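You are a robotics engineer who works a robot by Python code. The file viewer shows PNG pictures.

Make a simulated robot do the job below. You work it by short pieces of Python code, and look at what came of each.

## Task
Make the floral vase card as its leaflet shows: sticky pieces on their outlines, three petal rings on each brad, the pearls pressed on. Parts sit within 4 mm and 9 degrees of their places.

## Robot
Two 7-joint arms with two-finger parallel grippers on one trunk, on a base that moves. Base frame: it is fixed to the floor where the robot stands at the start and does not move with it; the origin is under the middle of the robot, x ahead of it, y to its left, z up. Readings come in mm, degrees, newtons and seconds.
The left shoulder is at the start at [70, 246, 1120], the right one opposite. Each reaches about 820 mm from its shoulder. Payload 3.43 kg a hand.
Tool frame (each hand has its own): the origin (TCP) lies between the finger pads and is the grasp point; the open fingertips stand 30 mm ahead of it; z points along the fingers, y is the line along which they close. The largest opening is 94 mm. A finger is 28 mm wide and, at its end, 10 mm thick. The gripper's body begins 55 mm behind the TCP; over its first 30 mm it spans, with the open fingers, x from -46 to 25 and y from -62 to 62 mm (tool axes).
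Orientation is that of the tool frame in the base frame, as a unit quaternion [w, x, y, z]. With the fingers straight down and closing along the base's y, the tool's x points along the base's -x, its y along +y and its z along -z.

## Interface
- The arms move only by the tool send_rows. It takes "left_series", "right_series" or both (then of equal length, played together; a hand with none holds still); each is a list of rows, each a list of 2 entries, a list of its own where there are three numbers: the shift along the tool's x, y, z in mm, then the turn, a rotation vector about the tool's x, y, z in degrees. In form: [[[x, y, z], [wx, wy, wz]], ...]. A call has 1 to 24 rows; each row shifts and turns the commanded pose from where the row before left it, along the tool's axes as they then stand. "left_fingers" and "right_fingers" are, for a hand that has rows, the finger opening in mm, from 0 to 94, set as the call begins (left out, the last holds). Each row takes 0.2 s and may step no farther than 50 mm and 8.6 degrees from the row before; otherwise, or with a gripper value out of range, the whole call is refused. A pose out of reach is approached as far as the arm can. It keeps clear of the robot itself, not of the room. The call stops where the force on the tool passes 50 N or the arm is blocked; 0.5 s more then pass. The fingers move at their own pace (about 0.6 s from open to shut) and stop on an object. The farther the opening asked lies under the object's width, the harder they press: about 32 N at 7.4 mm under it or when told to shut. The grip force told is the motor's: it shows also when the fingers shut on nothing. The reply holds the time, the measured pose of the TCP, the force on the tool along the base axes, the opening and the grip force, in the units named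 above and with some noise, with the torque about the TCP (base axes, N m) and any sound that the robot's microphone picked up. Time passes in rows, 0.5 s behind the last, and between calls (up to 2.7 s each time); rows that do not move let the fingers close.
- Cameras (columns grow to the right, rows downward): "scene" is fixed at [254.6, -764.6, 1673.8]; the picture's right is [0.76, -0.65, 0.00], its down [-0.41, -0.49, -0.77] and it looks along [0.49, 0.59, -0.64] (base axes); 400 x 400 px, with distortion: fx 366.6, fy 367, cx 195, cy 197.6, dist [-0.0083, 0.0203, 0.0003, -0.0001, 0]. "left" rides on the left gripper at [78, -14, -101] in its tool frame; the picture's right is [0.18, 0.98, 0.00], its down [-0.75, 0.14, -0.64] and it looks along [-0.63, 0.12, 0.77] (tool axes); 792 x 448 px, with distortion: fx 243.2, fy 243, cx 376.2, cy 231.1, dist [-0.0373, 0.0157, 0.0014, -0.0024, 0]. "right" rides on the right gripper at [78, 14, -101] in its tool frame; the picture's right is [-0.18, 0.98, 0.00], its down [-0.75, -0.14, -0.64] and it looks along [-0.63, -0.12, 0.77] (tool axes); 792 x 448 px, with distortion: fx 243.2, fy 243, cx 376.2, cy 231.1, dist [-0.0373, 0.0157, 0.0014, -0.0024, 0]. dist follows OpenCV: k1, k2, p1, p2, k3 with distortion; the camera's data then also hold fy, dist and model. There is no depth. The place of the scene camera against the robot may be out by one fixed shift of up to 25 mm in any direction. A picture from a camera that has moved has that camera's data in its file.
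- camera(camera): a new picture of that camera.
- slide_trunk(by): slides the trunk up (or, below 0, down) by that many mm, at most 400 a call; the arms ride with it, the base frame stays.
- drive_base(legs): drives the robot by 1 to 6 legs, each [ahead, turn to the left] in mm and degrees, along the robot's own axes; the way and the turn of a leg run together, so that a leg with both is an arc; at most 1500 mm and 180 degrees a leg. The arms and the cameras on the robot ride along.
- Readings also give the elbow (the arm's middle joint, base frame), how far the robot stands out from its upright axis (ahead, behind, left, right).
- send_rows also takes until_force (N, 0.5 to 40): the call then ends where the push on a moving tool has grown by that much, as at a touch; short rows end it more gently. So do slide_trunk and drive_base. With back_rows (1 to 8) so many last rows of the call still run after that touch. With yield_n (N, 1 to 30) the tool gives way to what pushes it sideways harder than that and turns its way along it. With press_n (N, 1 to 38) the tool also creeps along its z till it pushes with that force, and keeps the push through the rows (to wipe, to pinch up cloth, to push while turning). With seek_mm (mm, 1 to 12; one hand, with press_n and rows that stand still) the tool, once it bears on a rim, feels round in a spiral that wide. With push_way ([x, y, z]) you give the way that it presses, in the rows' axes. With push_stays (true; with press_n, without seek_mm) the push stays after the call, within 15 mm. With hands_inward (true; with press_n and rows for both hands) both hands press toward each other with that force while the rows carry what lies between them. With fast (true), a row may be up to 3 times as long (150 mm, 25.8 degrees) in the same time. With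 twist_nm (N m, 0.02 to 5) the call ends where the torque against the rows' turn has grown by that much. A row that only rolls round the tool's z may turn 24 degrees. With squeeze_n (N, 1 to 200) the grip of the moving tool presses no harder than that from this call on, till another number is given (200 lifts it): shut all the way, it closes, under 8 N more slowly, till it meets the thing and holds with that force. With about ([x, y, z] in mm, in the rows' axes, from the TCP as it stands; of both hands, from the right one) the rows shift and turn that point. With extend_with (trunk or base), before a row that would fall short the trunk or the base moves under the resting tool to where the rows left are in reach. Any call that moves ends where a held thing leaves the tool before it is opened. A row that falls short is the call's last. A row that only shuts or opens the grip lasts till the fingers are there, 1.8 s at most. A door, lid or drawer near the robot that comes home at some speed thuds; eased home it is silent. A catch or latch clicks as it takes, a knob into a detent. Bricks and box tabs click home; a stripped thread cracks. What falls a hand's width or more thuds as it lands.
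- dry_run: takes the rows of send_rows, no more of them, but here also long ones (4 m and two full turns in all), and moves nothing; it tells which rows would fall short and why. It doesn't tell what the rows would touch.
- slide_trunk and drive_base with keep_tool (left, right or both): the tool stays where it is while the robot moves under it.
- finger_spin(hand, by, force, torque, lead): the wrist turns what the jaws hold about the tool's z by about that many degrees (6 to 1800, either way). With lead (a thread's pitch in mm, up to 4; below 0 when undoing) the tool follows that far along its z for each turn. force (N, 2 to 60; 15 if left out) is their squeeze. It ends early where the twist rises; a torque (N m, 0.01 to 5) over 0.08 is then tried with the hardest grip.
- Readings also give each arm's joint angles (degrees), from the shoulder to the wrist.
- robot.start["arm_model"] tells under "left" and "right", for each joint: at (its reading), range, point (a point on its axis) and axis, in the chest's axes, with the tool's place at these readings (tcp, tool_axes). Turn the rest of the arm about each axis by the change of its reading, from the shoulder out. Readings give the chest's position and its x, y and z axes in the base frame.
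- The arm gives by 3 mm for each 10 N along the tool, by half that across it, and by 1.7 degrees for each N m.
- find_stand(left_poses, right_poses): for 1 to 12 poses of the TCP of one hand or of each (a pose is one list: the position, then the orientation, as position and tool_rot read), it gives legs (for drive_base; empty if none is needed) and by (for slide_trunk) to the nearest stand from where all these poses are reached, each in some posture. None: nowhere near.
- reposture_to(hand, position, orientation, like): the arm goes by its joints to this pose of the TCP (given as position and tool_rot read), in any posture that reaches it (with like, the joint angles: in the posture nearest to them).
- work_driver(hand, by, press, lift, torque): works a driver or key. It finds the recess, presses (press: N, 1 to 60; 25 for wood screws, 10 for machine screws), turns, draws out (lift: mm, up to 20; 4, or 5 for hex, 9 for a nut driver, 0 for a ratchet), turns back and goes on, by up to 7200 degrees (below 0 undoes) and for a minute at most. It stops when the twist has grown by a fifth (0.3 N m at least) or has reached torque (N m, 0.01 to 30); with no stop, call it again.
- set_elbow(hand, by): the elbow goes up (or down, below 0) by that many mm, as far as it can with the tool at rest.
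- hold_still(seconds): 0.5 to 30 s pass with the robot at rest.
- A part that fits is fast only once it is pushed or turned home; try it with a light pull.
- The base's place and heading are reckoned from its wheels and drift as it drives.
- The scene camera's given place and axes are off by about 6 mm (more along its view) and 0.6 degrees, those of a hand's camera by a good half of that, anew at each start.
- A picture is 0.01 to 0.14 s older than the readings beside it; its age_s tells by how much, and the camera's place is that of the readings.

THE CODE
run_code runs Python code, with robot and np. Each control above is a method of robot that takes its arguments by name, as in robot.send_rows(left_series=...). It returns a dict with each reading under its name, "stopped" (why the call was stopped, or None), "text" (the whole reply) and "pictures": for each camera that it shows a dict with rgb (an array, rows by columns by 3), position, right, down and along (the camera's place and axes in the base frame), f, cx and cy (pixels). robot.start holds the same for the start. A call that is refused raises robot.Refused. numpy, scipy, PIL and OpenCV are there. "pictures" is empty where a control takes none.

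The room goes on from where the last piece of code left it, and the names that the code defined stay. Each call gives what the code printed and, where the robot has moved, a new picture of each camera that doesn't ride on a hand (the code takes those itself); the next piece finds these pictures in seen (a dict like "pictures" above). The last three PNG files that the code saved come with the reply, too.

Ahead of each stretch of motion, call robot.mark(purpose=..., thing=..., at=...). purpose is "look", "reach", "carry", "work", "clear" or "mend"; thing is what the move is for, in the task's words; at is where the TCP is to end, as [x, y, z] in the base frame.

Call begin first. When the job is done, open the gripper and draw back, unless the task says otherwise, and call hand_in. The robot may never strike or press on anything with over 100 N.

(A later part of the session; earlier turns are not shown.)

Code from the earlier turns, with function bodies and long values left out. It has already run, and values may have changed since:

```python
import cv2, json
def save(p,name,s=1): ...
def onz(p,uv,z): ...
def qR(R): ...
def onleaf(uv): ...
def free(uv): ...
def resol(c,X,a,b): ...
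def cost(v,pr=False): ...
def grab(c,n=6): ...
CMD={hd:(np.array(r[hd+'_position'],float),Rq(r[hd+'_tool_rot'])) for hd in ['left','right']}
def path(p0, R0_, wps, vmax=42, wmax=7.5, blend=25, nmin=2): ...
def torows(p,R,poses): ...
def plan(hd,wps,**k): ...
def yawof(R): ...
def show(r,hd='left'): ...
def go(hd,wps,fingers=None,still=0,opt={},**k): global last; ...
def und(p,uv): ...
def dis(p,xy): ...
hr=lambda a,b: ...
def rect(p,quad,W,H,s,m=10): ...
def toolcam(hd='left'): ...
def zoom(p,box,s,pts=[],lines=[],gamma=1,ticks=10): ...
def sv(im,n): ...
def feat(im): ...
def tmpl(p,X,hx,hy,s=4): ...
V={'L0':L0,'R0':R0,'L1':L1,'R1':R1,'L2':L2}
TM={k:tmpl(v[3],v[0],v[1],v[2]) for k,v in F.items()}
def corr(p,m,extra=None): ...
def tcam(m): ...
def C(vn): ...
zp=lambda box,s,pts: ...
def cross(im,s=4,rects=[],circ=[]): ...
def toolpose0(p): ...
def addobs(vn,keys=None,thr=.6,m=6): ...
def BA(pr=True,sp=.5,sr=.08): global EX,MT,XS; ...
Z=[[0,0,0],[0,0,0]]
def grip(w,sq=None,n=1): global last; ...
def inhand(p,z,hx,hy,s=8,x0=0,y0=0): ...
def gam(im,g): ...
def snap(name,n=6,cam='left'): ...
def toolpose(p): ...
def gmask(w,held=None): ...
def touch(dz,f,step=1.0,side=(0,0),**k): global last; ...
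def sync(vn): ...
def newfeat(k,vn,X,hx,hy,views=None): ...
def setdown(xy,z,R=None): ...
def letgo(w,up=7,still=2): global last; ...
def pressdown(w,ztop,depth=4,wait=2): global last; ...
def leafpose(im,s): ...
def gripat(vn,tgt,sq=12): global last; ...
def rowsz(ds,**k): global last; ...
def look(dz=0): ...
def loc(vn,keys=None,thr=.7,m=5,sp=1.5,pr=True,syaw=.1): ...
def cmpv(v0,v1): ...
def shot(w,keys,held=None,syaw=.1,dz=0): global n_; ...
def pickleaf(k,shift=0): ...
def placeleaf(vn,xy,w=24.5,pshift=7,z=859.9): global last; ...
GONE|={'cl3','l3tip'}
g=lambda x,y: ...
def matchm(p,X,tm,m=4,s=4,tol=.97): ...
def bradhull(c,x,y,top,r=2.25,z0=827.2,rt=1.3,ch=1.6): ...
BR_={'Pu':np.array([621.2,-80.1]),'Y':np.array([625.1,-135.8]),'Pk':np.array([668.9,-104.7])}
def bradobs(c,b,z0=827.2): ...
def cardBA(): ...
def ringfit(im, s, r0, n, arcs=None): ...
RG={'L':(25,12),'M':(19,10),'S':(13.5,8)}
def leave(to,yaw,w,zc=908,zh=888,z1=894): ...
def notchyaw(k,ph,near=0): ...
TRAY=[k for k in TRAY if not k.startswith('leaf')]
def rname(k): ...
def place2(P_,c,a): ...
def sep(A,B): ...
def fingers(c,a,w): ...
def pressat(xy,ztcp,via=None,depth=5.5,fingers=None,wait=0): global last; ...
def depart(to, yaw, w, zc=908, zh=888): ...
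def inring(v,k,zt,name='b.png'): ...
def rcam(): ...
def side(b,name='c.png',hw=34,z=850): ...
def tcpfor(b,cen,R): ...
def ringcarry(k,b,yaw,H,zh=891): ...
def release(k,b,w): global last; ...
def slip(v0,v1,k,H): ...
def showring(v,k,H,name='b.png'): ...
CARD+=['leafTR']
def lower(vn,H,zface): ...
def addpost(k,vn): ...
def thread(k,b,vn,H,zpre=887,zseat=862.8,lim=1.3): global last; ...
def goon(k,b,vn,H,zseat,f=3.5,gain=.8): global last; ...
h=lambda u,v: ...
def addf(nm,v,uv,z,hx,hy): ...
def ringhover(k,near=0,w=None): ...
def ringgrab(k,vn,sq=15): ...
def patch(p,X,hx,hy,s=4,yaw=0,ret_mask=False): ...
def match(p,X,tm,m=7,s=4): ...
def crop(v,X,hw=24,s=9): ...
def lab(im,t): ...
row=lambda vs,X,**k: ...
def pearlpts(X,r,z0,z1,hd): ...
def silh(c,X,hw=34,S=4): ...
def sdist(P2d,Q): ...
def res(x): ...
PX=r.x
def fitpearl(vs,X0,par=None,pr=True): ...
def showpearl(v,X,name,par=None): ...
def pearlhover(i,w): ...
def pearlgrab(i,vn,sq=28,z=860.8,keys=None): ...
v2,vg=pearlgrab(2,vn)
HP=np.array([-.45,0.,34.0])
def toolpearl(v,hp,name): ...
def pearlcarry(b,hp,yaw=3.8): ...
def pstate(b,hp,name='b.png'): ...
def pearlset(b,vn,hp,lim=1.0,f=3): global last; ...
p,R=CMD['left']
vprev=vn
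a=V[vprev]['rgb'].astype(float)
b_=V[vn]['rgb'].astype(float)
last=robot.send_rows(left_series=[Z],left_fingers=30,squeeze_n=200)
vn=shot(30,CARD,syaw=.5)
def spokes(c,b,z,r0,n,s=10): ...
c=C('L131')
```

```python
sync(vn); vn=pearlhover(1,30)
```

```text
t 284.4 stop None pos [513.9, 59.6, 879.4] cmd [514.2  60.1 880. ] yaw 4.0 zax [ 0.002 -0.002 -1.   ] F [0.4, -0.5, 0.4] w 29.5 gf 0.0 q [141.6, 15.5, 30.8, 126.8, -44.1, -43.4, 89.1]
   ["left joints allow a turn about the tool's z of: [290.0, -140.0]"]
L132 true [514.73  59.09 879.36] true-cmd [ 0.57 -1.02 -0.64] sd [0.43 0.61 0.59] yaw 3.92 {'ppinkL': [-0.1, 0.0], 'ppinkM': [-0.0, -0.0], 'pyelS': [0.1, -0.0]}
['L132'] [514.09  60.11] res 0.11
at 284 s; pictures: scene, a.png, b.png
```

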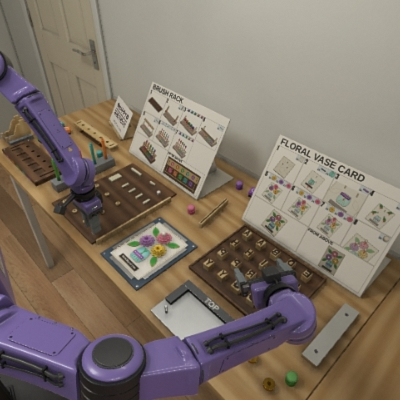

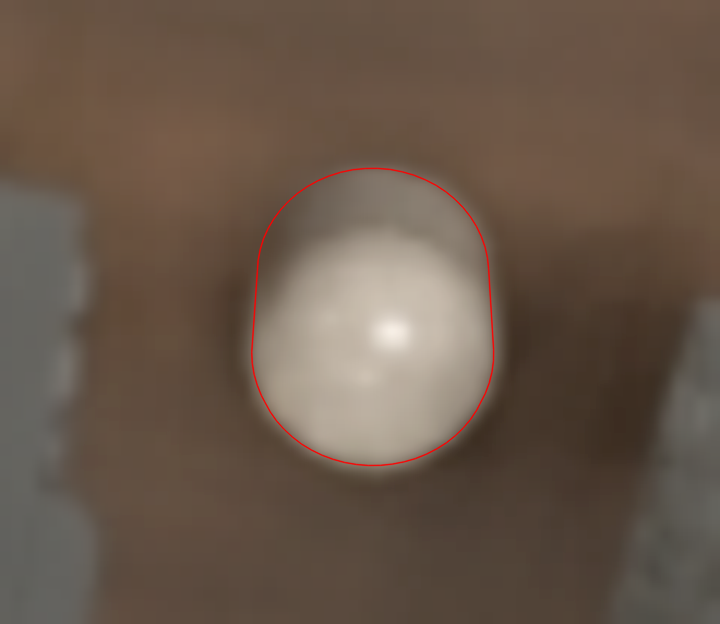

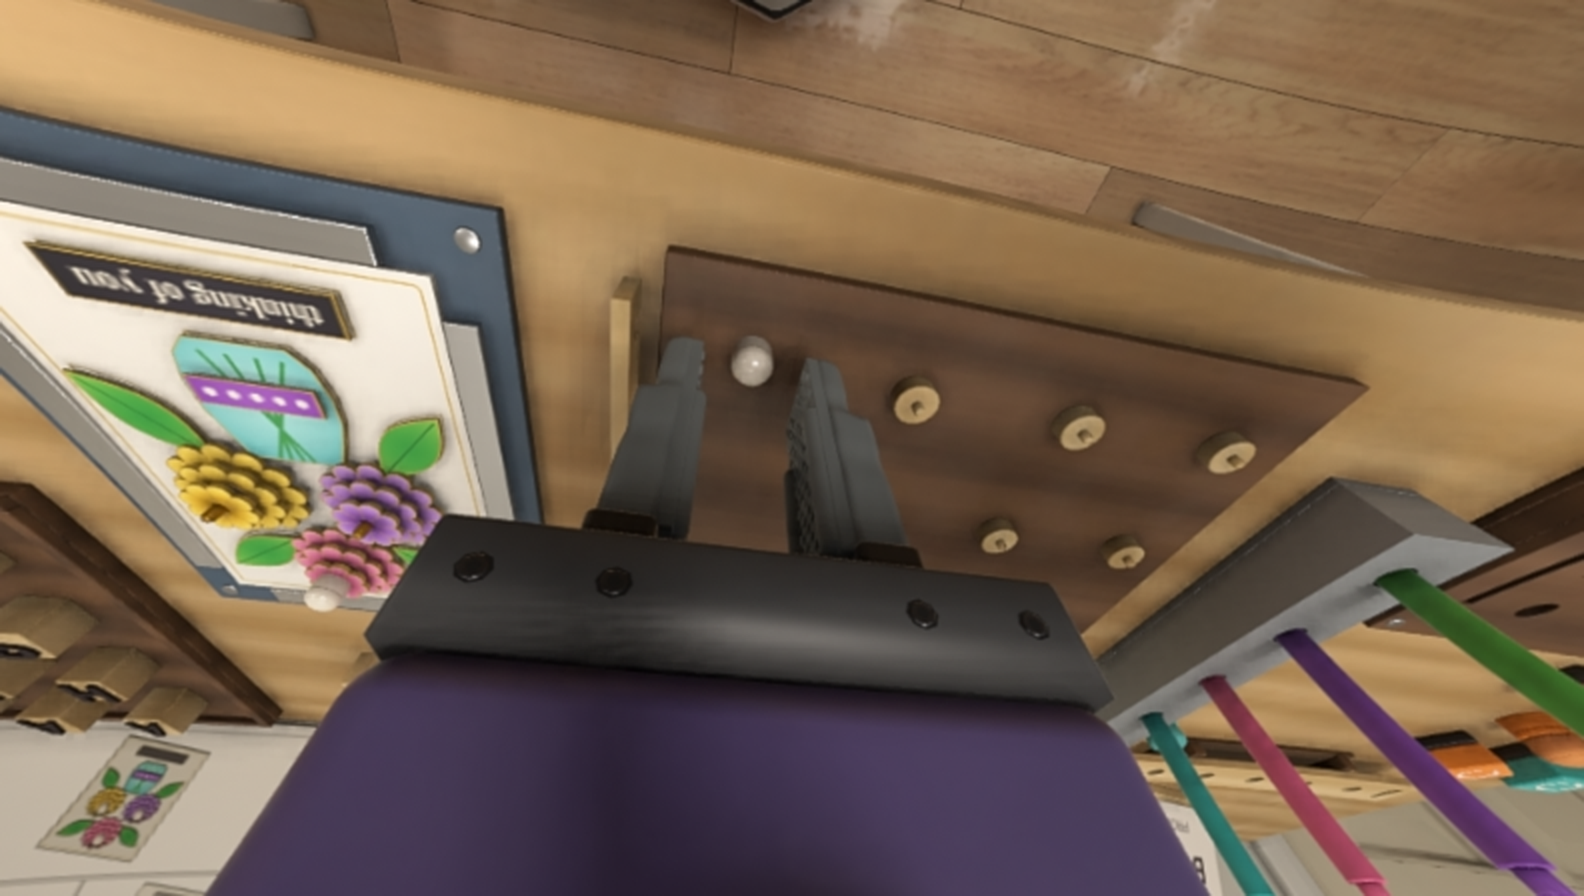

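```python
X=onz(C(vn),h(672,250),826.4);XS['tcor']=X+[2,3,0];TM['tcor']=tmpl(C(vn),XS['tcor'],8,8);TRAY.append('tcor')
XS['ppurL2']=XS['ppurL']+[0,2,0];TM['ppurL2']=tmpl(C(vn),XS['ppurL2'],9,8);TRAY.append('ppurL2')
vg1=vg
v2,vg=pearlgrab(1,vn)
sv(np.hstack([toolpearl(vg1,HP,None),toolpearl(vg,HP,None)]),'c.png')
```

```text
t 285.4 stop None pos [512.5, 61.8, 860.4] cmd [514.1  60.1 860.8] yaw 4.0 zax [ 0.002  0.    -1.   ] F [0.2, -0.4, -0.3] w 29.5 gf 0.1 q [139.4, 13.2, 29.3, 126.3, -46.8, -39.7, 89.7]
   ["left joints allow a turn about the tool's z of: [290.0, -140.0]"]
L133 true [514.13  59.94 860.7 ] true-cmd [ 0.04 -0.18 -0.1 ] sd [0.2  0.17 0.31] yaw 3.94 {'ppinkM': [-0.0, 0.0], 'pyelS': [0.1, -0.1], 'tcor': [-0.1, 0.2], 'ppurL2': [-0.0, -0.1]}
['L133'] [514.25  60.22] res 0.21
t 286.4 stop None pos [512.6, 61.6, 860.2] cmd [514.1  59.9 860.7] yaw 4.0 zax [ 0.002  0.    -1.   ] F [1.0, 0.5, -0.5] w 12.9 gf 27.3 q [139.3, 13.1, 29.3, 126.3, -46.8, -39.7, 89.6]
   ["left joints allow a turn about the tool's z of: [290.0, -140.0]"]
L134 true [514.25  59.76 860.55] true-cmd [ 0.11 -0.18 -0.15] sd [0.19 0.16 0.3 ] yaw 3.94 {'ppurL': [-0.0, 0.0], 'ppinkM': [0.0, 0.0], 'pyelS': [0.1, -0.1], 'tcor': [-0.1, 0.2], 'ppurL2': [-0.0, -0.1]}
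pearl in tool frame [ 0.04  0.46 34.08]
at 286 s; pictures: scene, a.png, b.png, c.png
```

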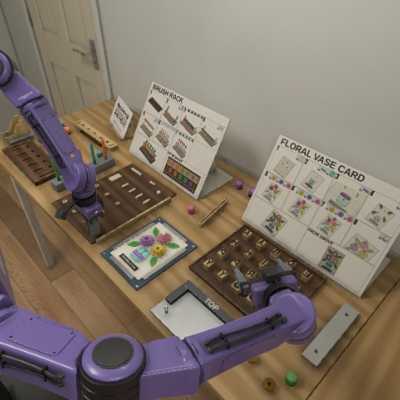

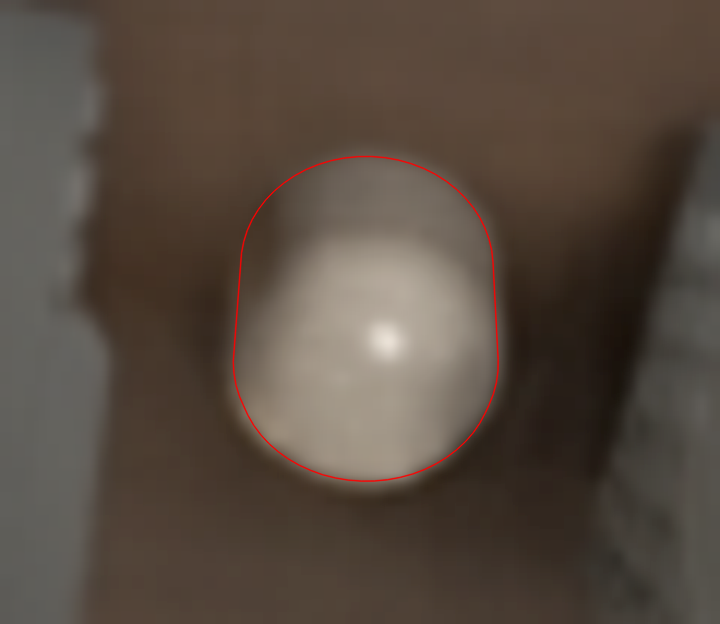

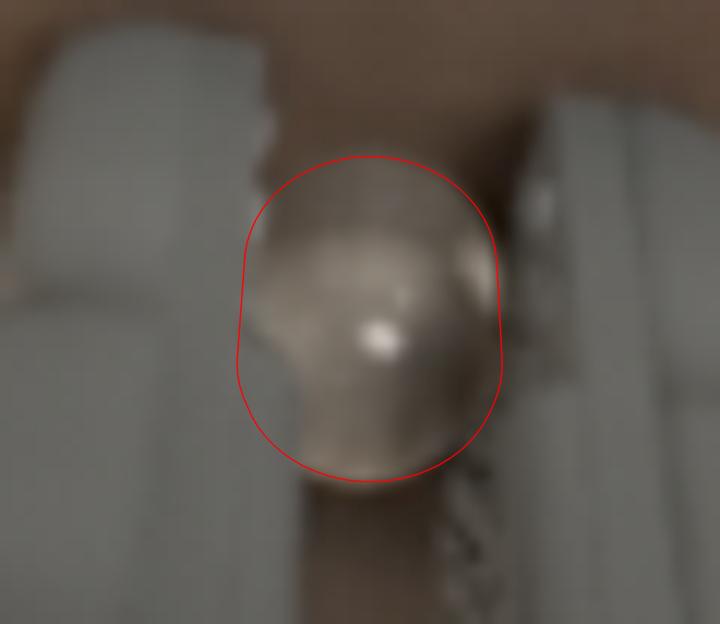

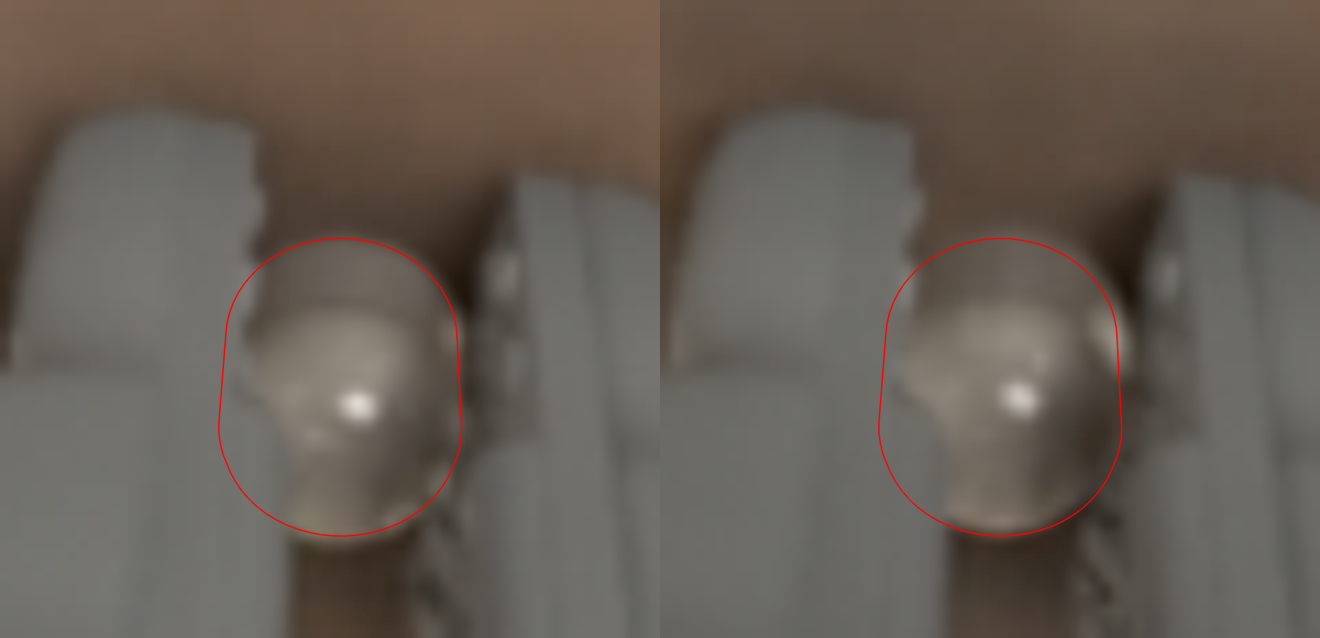

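```python
HP=np.array([0.,0.,34.05]);GONE.add('ringPS')
sync(vg); vn=pearlcarry('Pu',HP); sv(np.hstack([toolpearl(vg,HP,None),toolpearl(vn,HP,None)]),'b.png')
```

```text
t 288.2 stop None pos [618.8, -79.4, 890.6] cmd [620.8 -79.5 890.2] yaw 3.8 zax [ 0.002  0.    -1.   ] F [0.5, -0.2, 0.2] w 12.9 gf 27.0 q [123.4, -1.1, 41.9, 86.0, -25.9, -63.1, 84.4]
   ["left joints allow a turn about the tool's z of: [290.0, -100.0]"]
L135 true [619.03 -78.33 890.25] true-cmd [-1.79  1.14  0.1 ] sd [0.13 0.13 0.26] yaw 3.91 {'bandC': [-0.1, 0.1], 'vC': [-0.0, 0.1], 'vB': [-0.0, -0.0], 'kTR': [0.3, -0.1], 'leafLL': [0.1, 0.1], 'leafLR': [-0.0, -0.1], 'leafTR': [-0.4, 0.0], 'tipTR': [0.1, -0.0], 'vTop': [0.1, 0.0], 'tipLL': [-0.0, -0.1], 'ringYS': [-0.1, -0.0]}
at 288 s; pictures: scene, c.png, a.png, b.png
```

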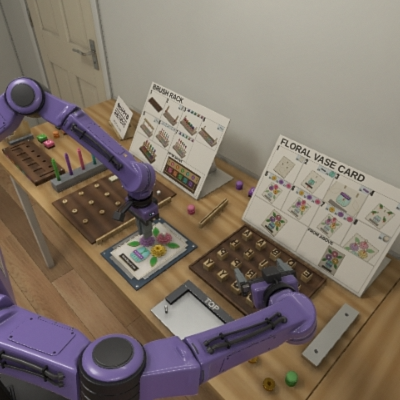

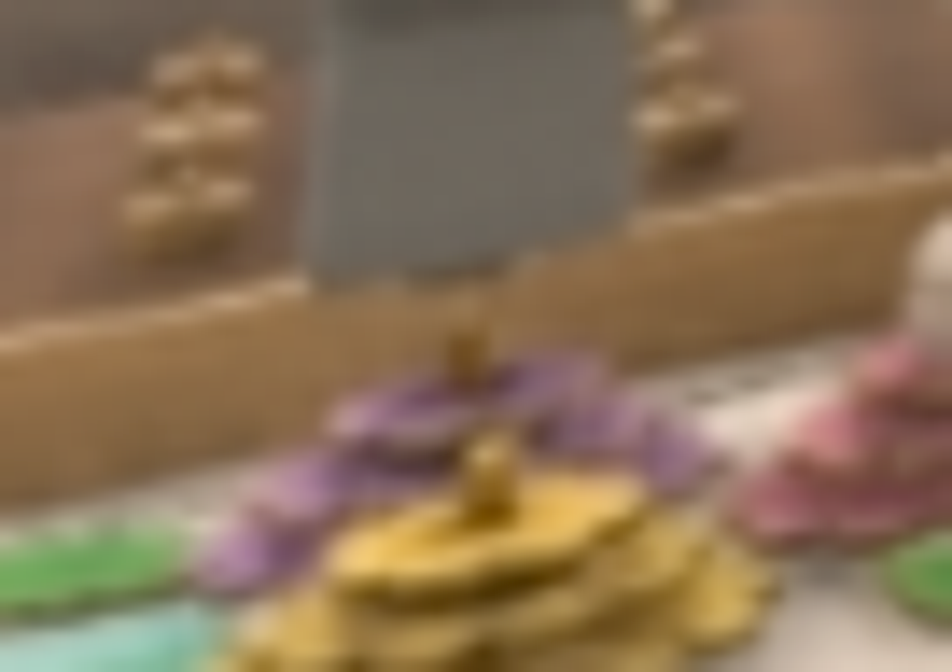

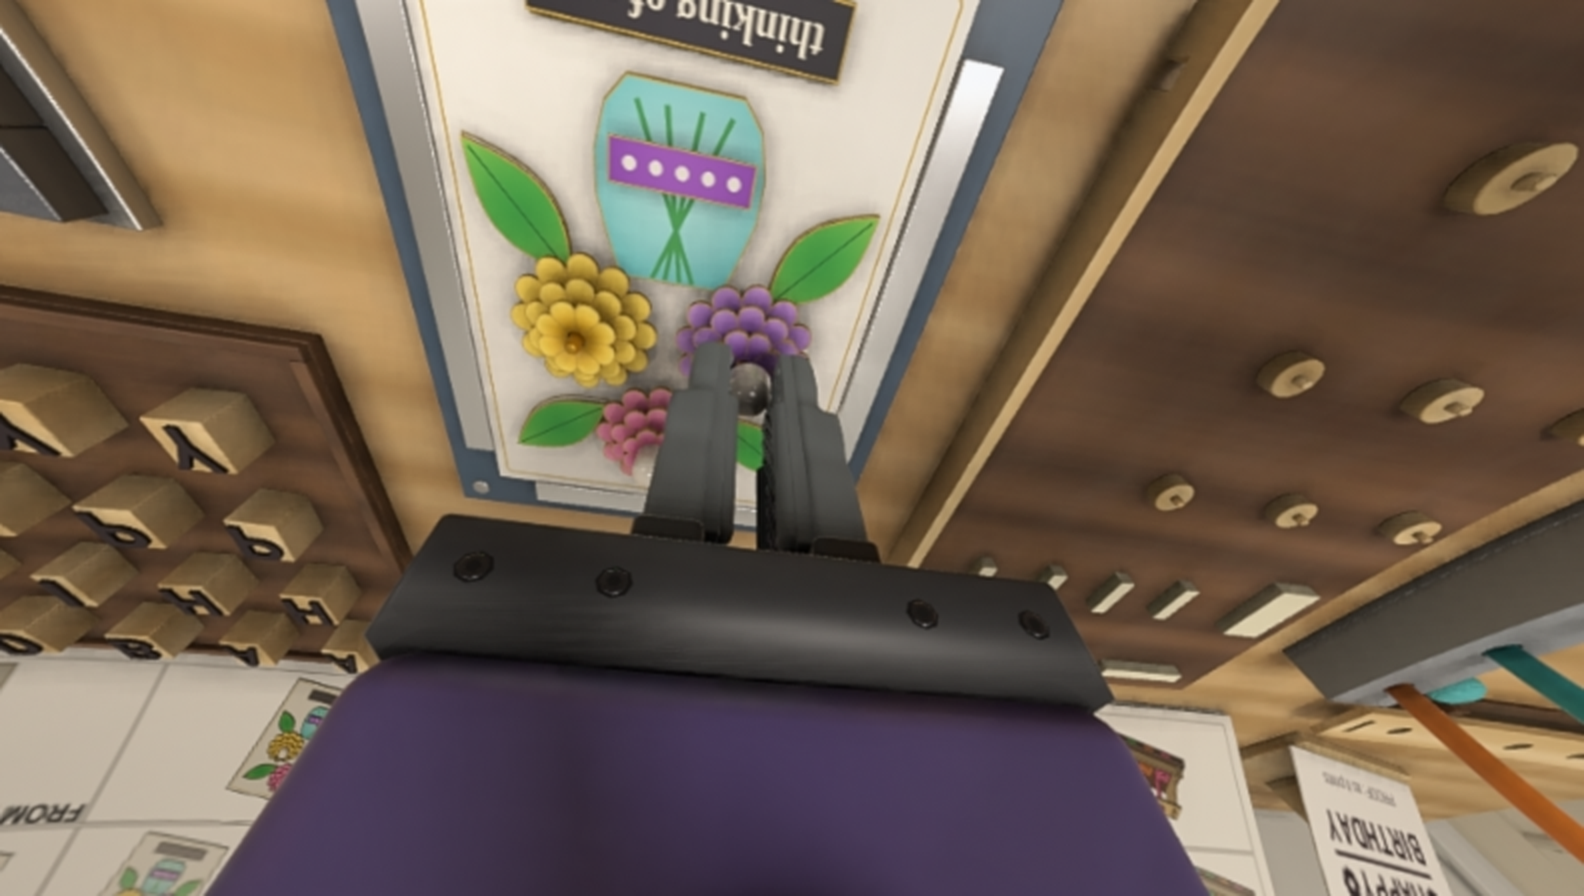

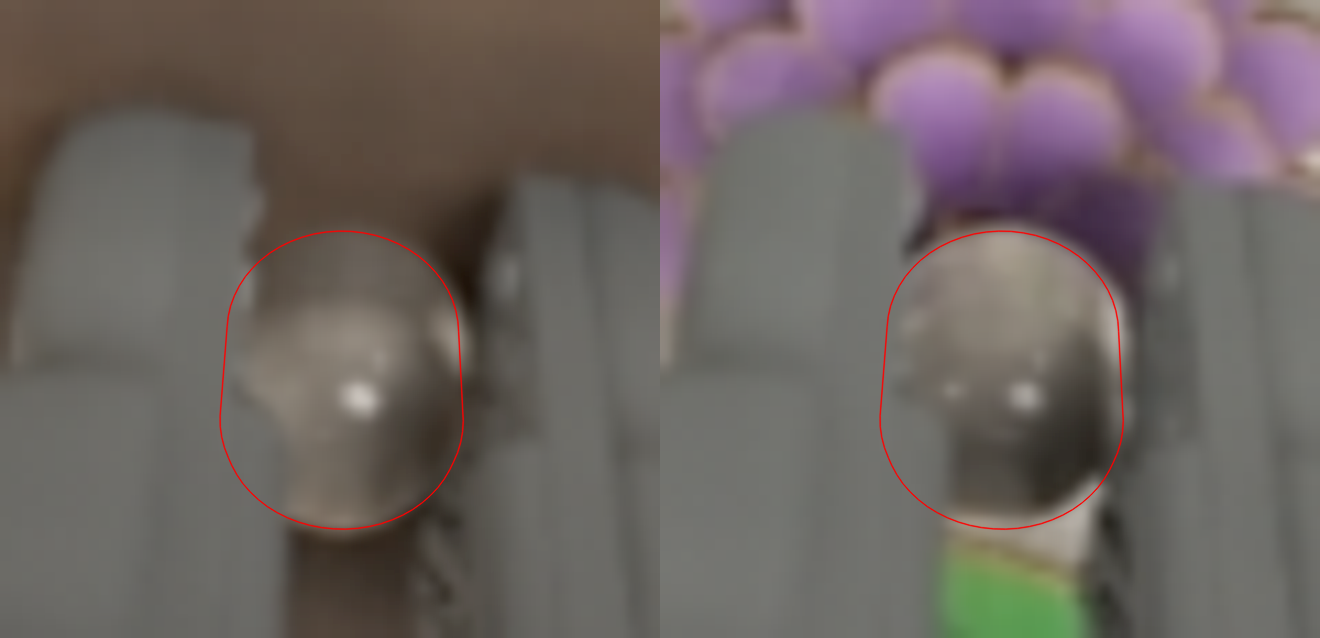

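```python
vn=pearlset('Pu',vn,HP)
```

```text
miss [ 1.74 -1.18]
t 288.9 stop None pos [620.5, -79.8, 887.2] cmd [620.8 -79.5 886.8] yaw 3.9 zax [ 0.004  0.    -1.   ] F [0.4, -0.2, -0.5] w 12.9 gf 27.4 q [122.9, -1.4, 41.7, 85.3, -25.9, -63.0, 84.3]
   ["left joints allow a turn about the tool's z of: [290.0, -100.0]"]
L136 true [621.26 -79.82 888.09] true-cmd [ 0.49 -0.31  1.34] sd [0.12 0.12 0.25] yaw 3.96 {'bandC': [-0.1, 0.1], 'vC': [-0.1, 0.1], 'vB': [-0.0, -0.0], 'kTR': [0.3, -0.0], 'leafLL': [0.1, 0.0], 'leafLR': [-0.0, -0.2], 'leafTR': [-0.3, 0.0], 'tipTR': [0.1, 0.0], 'vTop': [0.0, 0.1], 'tipLL': [0.0, -0.0], 'ringYS': [0.0, -0.1]}
miss [-0.55  0.33]
t 291.9 stop stopped in row 11 (left hand): the force on the tool changed by as much as was asked; the commanded pose now lies on the row's line, as far along as the tool got pos [621.2, -80.1, 877.4] cmd [620.8 -79.6 877.4] yaw 3.9 zax [ 0.004  0.    -1.   ] F [-0.2, 0.4, 1.1] w 12.9 gf 27.7 q [122.0, -2.0, 41.0, 85.1, -26.5, -61.6, 83.9]
   ["left joints allow a turn about the tool's z of: [290.0, -90.0]", "stopped in row 11 (left hand): the force on the tool changed by as much as was asked; the commanded pose now lies on the row's line, as far along as the tool got"]
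L137 true [620.65 -79.54 877.78] true-cmd [-0.18  0.01  0.38] sd [0.11 0.11 0.23] yaw 3.94 {'bandC': [-0.1, 0.1], 'vC': [-0.0, -0.0], 'vB': [-0.0, -0.0], 'kTR': [0.2, -0.0], 'leafLL': [0.0, 0.0], 'leafLR': [0.0, -0.1], 'leafTR': [-0.5, 0.2], 'tipTR': [0.1, 0.0], 'vTop': [0.0, 0.0], 'tipLL': [-0.0, -0.0], 'ringYS': [0.1, -0.1]}
pearl-brad [-0.08 -0.06] base z 843.73
at 292 s; pictures: scene, b.png, c.png
```

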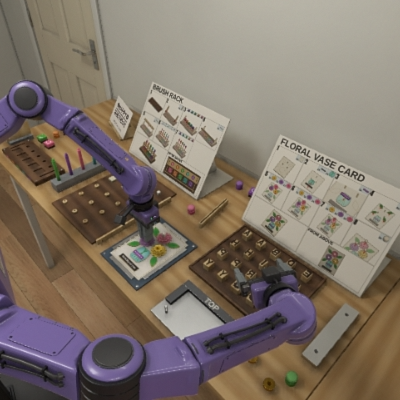

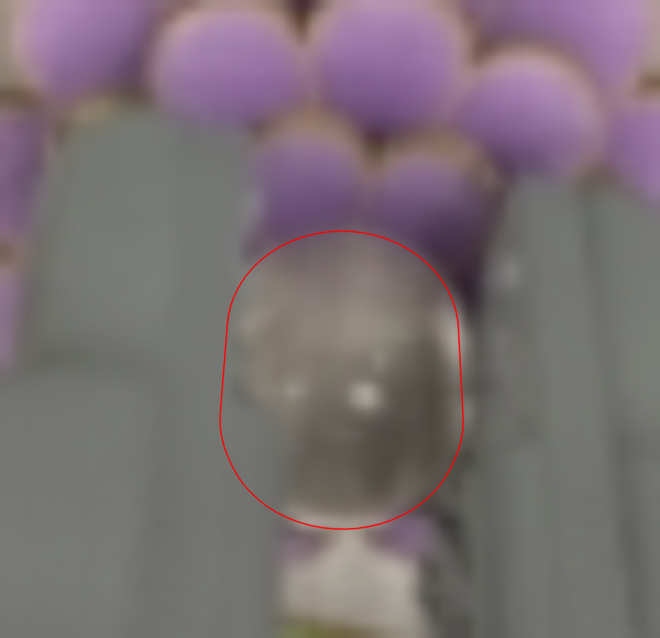

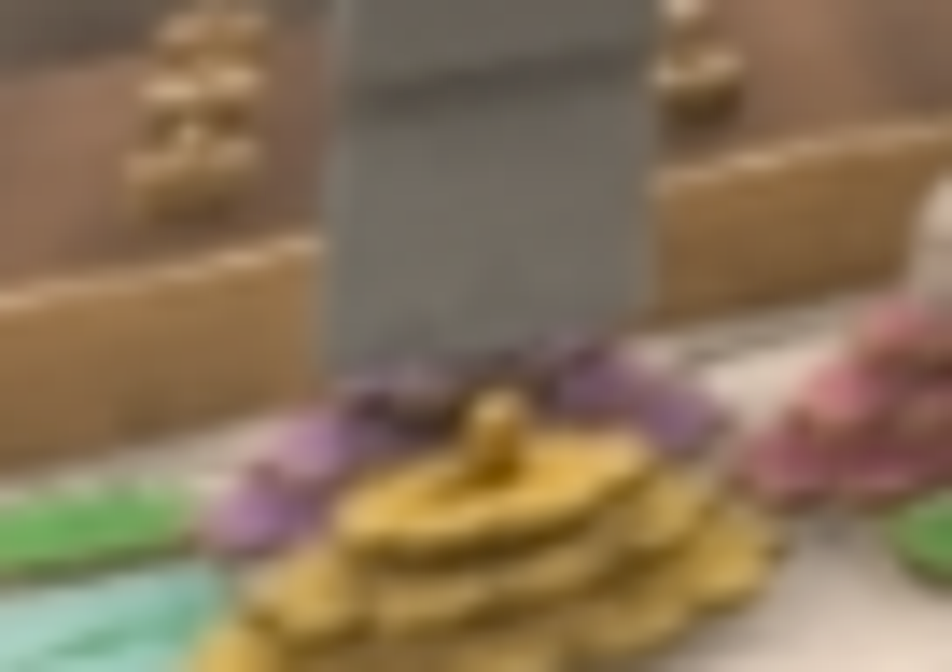

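```python
def pearlpress(b,vn,hp):
    global last
    c=sync(vn)
    robot.mark(purpose='work',thing='press the pearl on',at=[float(x) for x in c['t']-[0,0,1]])
    last=robot.send_rows(left_series=[Z]*5,press_n=18);show(last)
    CMD['left']=(np.r_[CMD['left'][0][:2],last['left_position'][2]],CMD['left'][1])
    return 'snap' in last['text']
ok=pearlpress('Pu',vn,HP);print(ok,last['left_mean force']);vn=pstate('Pu',HP)
```

```text
t 293.1 stop None pos [621.1, -80.1, 876.9] cmd [620.7 -79.5 877.8] yaw 3.9 zax [ 0.008 -0.004 -1.   ] F [-1.8, 1.8, 18.5] w 12.9 gf 26.8 q [121.7, -2.2, 40.8, 84.8, -26.7, -61.3, 83.7]
   ["left joints allow a turn about the tool's z of: [290.0, -90.0]", 'heard: snap']
True [-0.69, 0.9, 13.15]
L138 true [620.55 -79.57 877.43] true-cmd [-0.1  -0.03  0.53] sd [0.11 0.11 0.23] yaw 3.96 {'bandC': [-0.1, 0.1], 'vC': [-0.0, -0.0], 'vB': [-0.0, -0.0], 'kTR': [0.2, 0.0], 'leafLL': [0.0, 0.0], 'leafLR': [0.1, -0.2], 'leafTR': [-0.5, 0.2], 'tipTR': [0.1, 0.1], 'vTop': [0.0, 0.0], 'tipLL': [-0.1, -0.0], 'ringYS': [0.1, -0.1]}
pearl-brad [-0.06 -0.15] base z 843.38
at 293 s; pictures: scene, b.png, c.png
```

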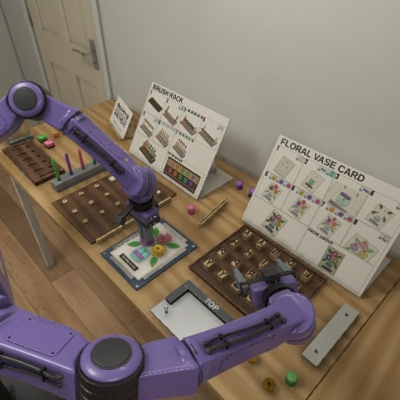

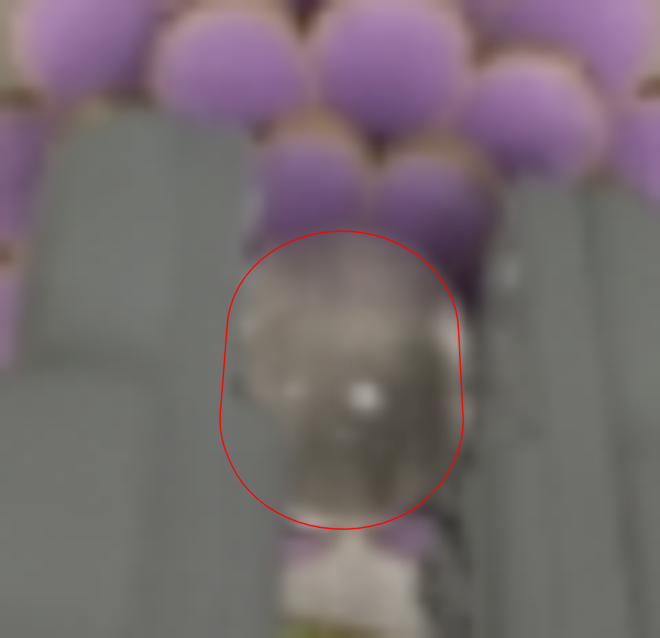

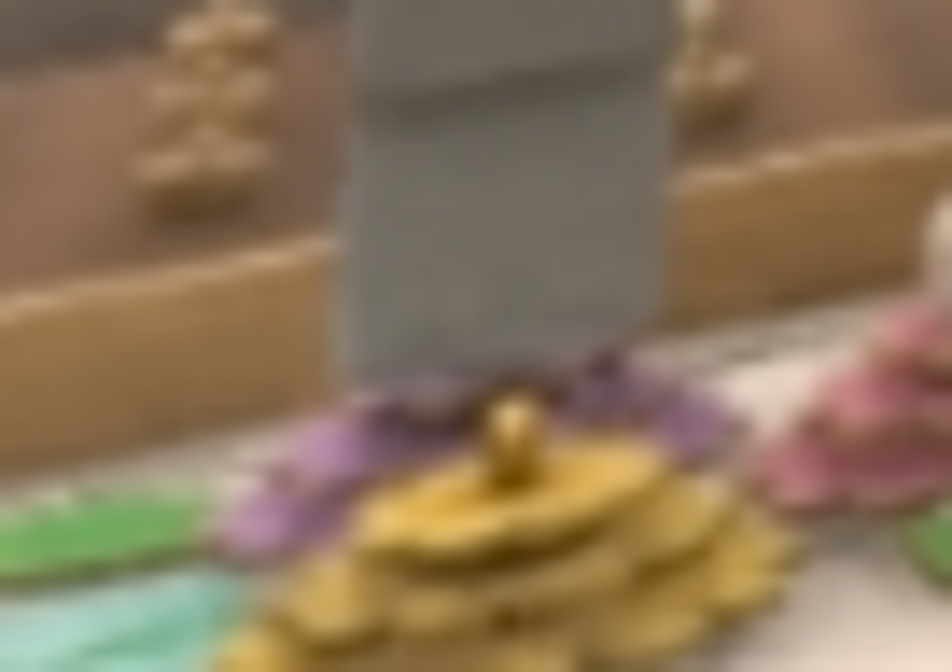

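```python
def pearlfree(b,up=8.7):
    global last
    p,R=CMD['left']
    robot.mark(purpose='clear',thing='the pearl',at=[float(p[0]),float(p[1]),898.])
    rowsz([-up*.55,-up*.45]);CMD['left']=(np.r_[p[:2],last['left_position'][2]],R)
    assert last['left_force'][2]<5
    last=robot.send_rows(left_series=[Z],left_fingers=30,squeeze_n=200);show(last)
    vn=shot(30,CARD,syaw=.5);sync(vn)
    showpearl(vn,BR_[b],'d.png',[PX[0],843.2,843.2+PX[2]-PX[1],PX[3]]);return vn
vn=pearlfree('Pu')
vn=pearlhover(3,30)
```

```text
t 293.9 stop None pos [621.0, -80.0, 877.7] cmd [620.7 -79.5 885.6] yaw 3.9 zax [ 0.002 -0.002 -1.   ] F [-2.4, -1.5, 0.5] w 12.9 gf 26.7 q [122.1, -2.1, 40.8, 85.1, -26.2, -61.5, 83.6]
   ["left joints allow a turn about the tool's z of: [290.0, -90.0]"]
t 294.4 stop None pos [620.4, -77.9, 878.2] cmd [620.7 -79.5 877.7] yaw 3.9 zax [ 0.002 -0.002 -1.   ] F [0.5, -0.5, -0.4] w 30.1 gf 0.2 q [122.1, -2.0, 40.8, 85.1, -26.2, -61.6, 83.6]
   ["left joints allow a turn about the tool's z of: [290.0, -90.0]"]
L139 true [621.56 -78.5  877.95] true-cmd [0.91 1.05 0.25] sd [0.11 0.11 0.24] yaw 4.03 {'bandC': [-0.1, 0.2], 'vC': [-0.0, -0.0], 'vB': [-0.0, 0.0], 'kTR': [0.1, -0.1], 'leafLL': [0.1, 0.0], 'leafLR': [0.0, -0.1], 'tipTR': [-0.1, -0.0], 'vTop': [0.0, 0.1], 'tipLL': [0.0, -0.1], 'ringYS': [-0.1, -0.0]}
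t 296.5 stop None pos [784.2, 86.5, 880.5] cmd [784.2  86.8 880. ] yaw 3.9 zax [ 0.002 -0.002 -1.   ] F [-0.1, -1.1, 0.0] w 30.1 gf 0.1 q [109.0, 13.4, 37.9, 57.0, -22.8, -77.3, 57.9]
   ["left joints allow a turn about the tool's z of: [250.0, -140.0]"]
L140 true [785.04  86.73 881.14] true-cmd [ 0.8  -0.06  1.14] sd [0.34 0.61 0.56] yaw 3.90 {'vstand': [0.0, -0.0], 'bstand': [0.0, 0.1]}
['L140'] [783.95  87.25] res 0.19
at 296 s; pictures: scene, d.png, a.png, b.png
```

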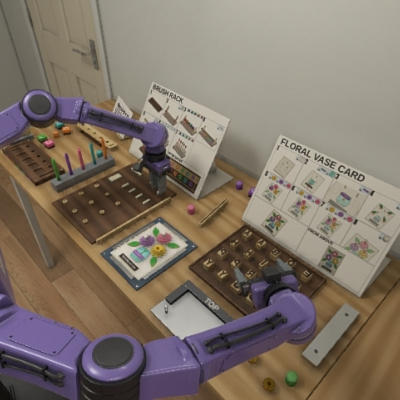

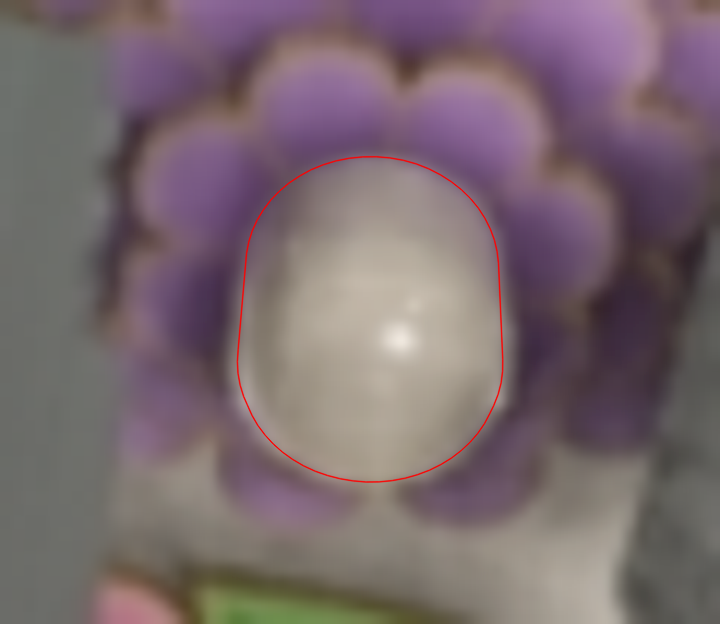

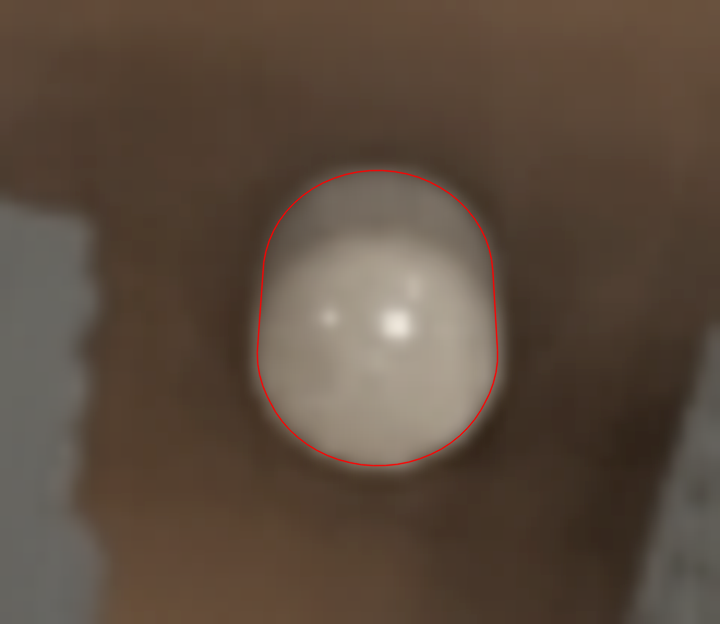

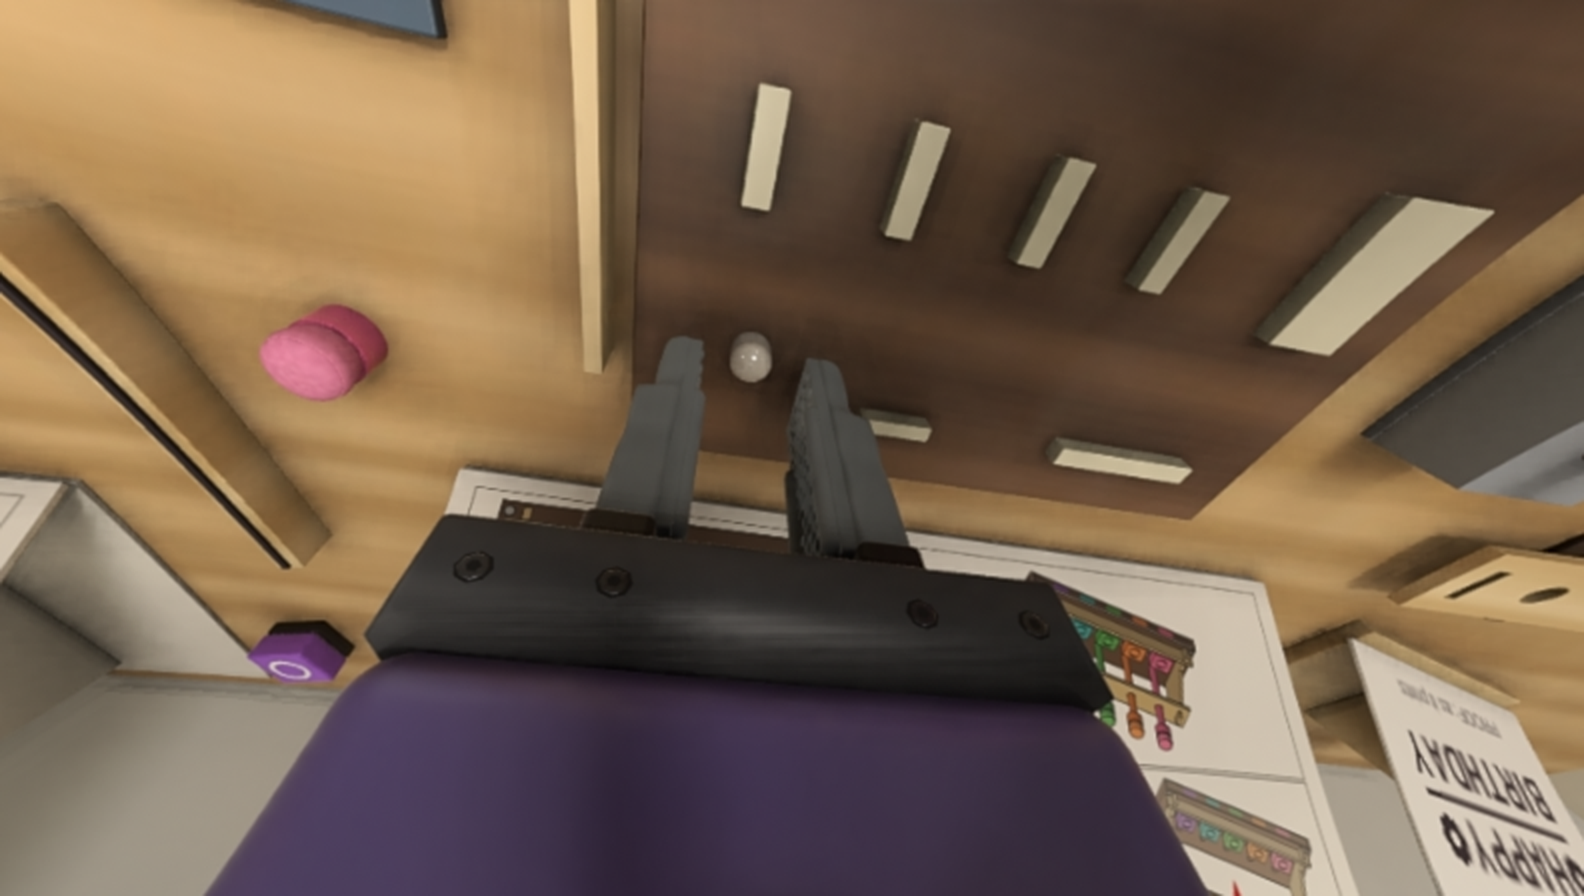

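```python
for j,uv in enumerate([(757,200),(899,230),(1030,258)]):
    X=onz(C(vn),h(*uv),XS['vstand'][2]);XS['ls%d'%j]=X;TM['ls%d'%j]=tmpl(C(vn),X,7,7);TRAY.append('ls%d'%j)
vg2=vg
v2,vg=pearlgrab(3,vn)
sv(np.hstack([toolpearl(vg2,HP,None),toolpearl(vg,HP,None)]),'c.png')
```

```text
t 297.5 stop None pos [783.3, 87.1, 860.2] cmd [784.   87.2 860.8] yaw 3.9 zax [ 0.002  0.    -1.   ] F [0.0, 0.4, -0.4] w 30.1 gf 0.1 q [107.1, 12.8, 37.1, 56.6, -23.7, -74.7, 57.0]
   ["left joints allow a turn about the tool's z of: [250.0, -140.0]"]
L141 true [784.22  86.27 860.54] true-cmd [ 0.27 -0.98 -0.26] sd [0.13 0.17 0.36] yaw 3.89 {'bstand': [0.1, 0.1], 'ls0': [0.0, -0.0], 'ls1': [-0.0, 0.0], 'ls2': [-0.1, -0.0]}
['L141'] [784.09  87.22] res 0.23
t 298.4 stop None pos [782.9, 87.3, 860.6] cmd [784.1  87.2 860.8] yaw 3.9 zax [ 0.002  0.    -1.   ] F [0.4, -0.2, 0.3] w 12.7 gf 27.8 q [107.2, 12.9, 37.0, 56.9, -23.8, -74.6, 57.0]
   ["left joints allow a turn about the tool's z of: [250.0, -140.0]"]
L142 true [783.38  86.99 860.68] true-cmd [-0.71 -0.22 -0.12] sd [0.13 0.17 0.36] yaw 3.89 {'bstand': [0.2, 0.0], 'ls0': [0.1, -0.0], 'ls1': [-0.0, 0.0], 'ls2': [-0.1, -0.0]}
pearl in tool frame [-0.68  0.16 34.21]
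at 298 s; pictures: scene, a.png, b.png, c.png
```

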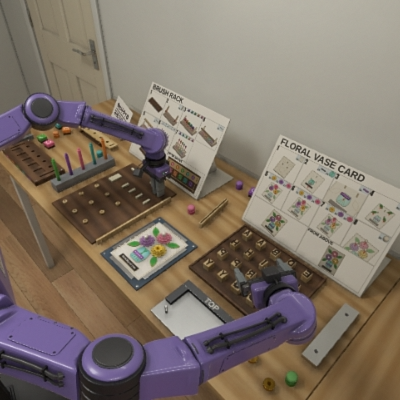

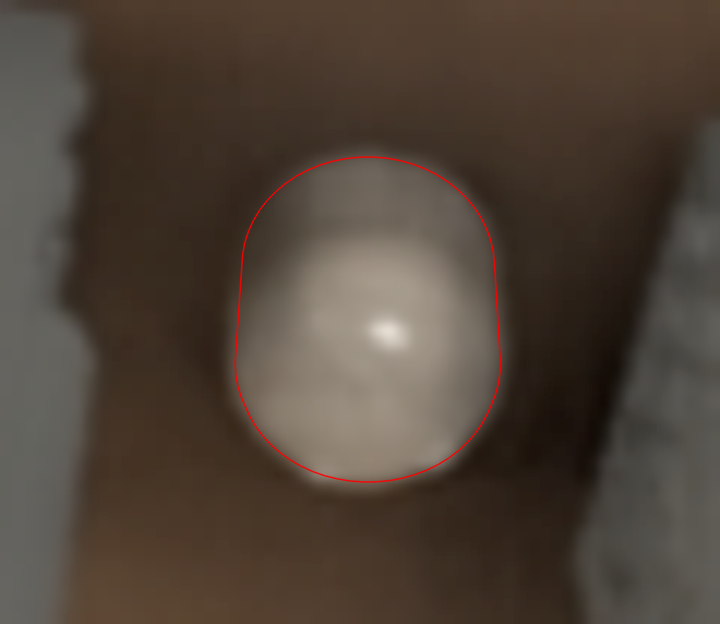

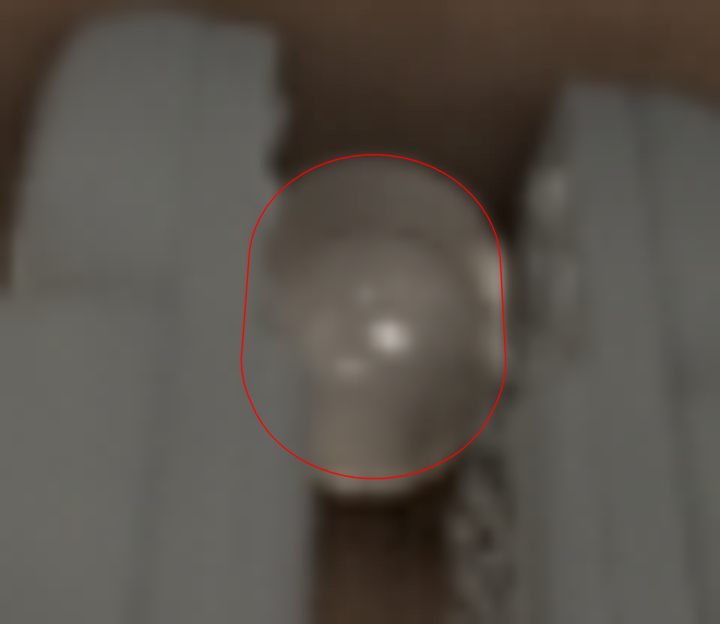

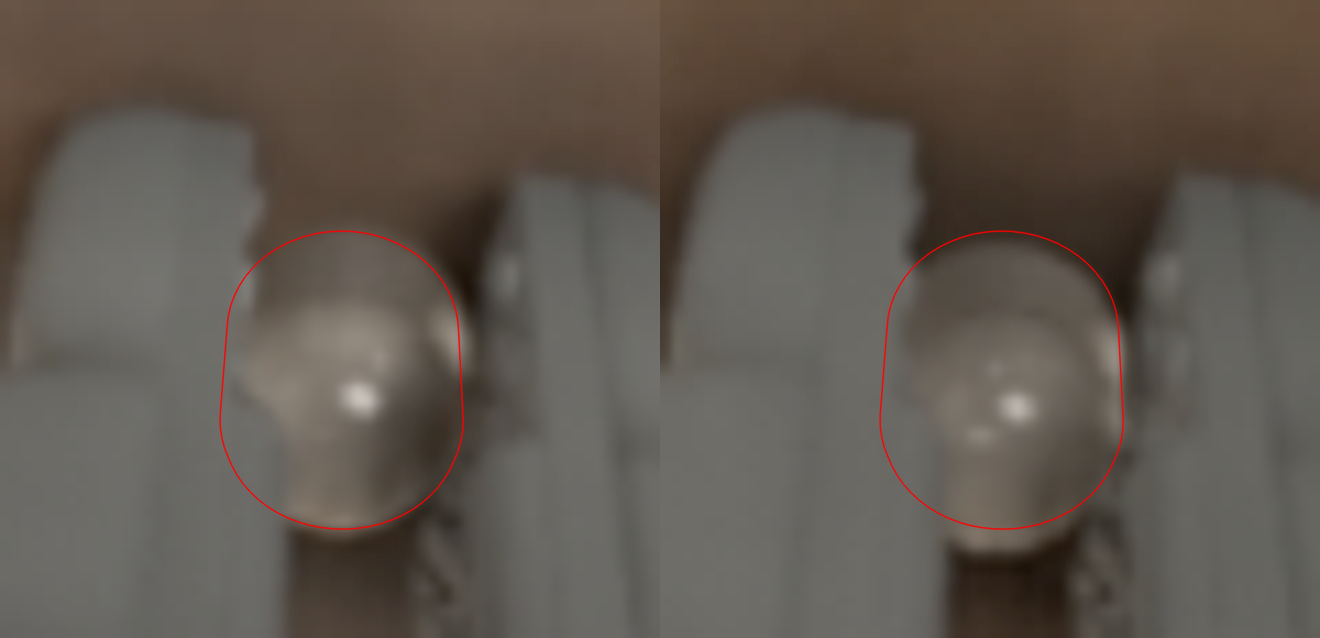

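```python
HP=np.array([-.85,0.,34.2]);GONE.add('ringYS')
sync(vg); vn=pearlcarry('Y',HP); sv(np.hstack([toolpearl(vg,HP,None),toolpearl(vn,HP,None)]),'b.png')
```

```text
t 300.9 stop None pos [621.8, -134.0, 888.7] cmd [ 623.6 -135.4  890.3] yaw 3.9 zax [ 0.002  0.    -1.   ] F [-0.6, -0.7, -0.1] w 12.7 gf 27.9 q [119.2, -10.1, 43.1, 73.5, -20.4, -68.0, 85.5]
   ["left joints allow a turn about the tool's z of: [290.0, -60.0]"]
L143 true [ 622.31 -134.41  889.63] true-cmd [-1.31  1.03 -0.67] sd [0.17 0.21 0.46] yaw 3.95 {'bandC': [-0.2, 0.1], 'vC': [-0.1, 0.1], 'vB': [-0.2, -0.1], 'leafLL': [-0.0, 0.1], 'leafLR': [0.4, -0.2], 'vTop': [-0.0, 0.0], 'tipLL': [0.3, -0.1]}
at 301 s; pictures: scene, c.png, a.png, b.png
```

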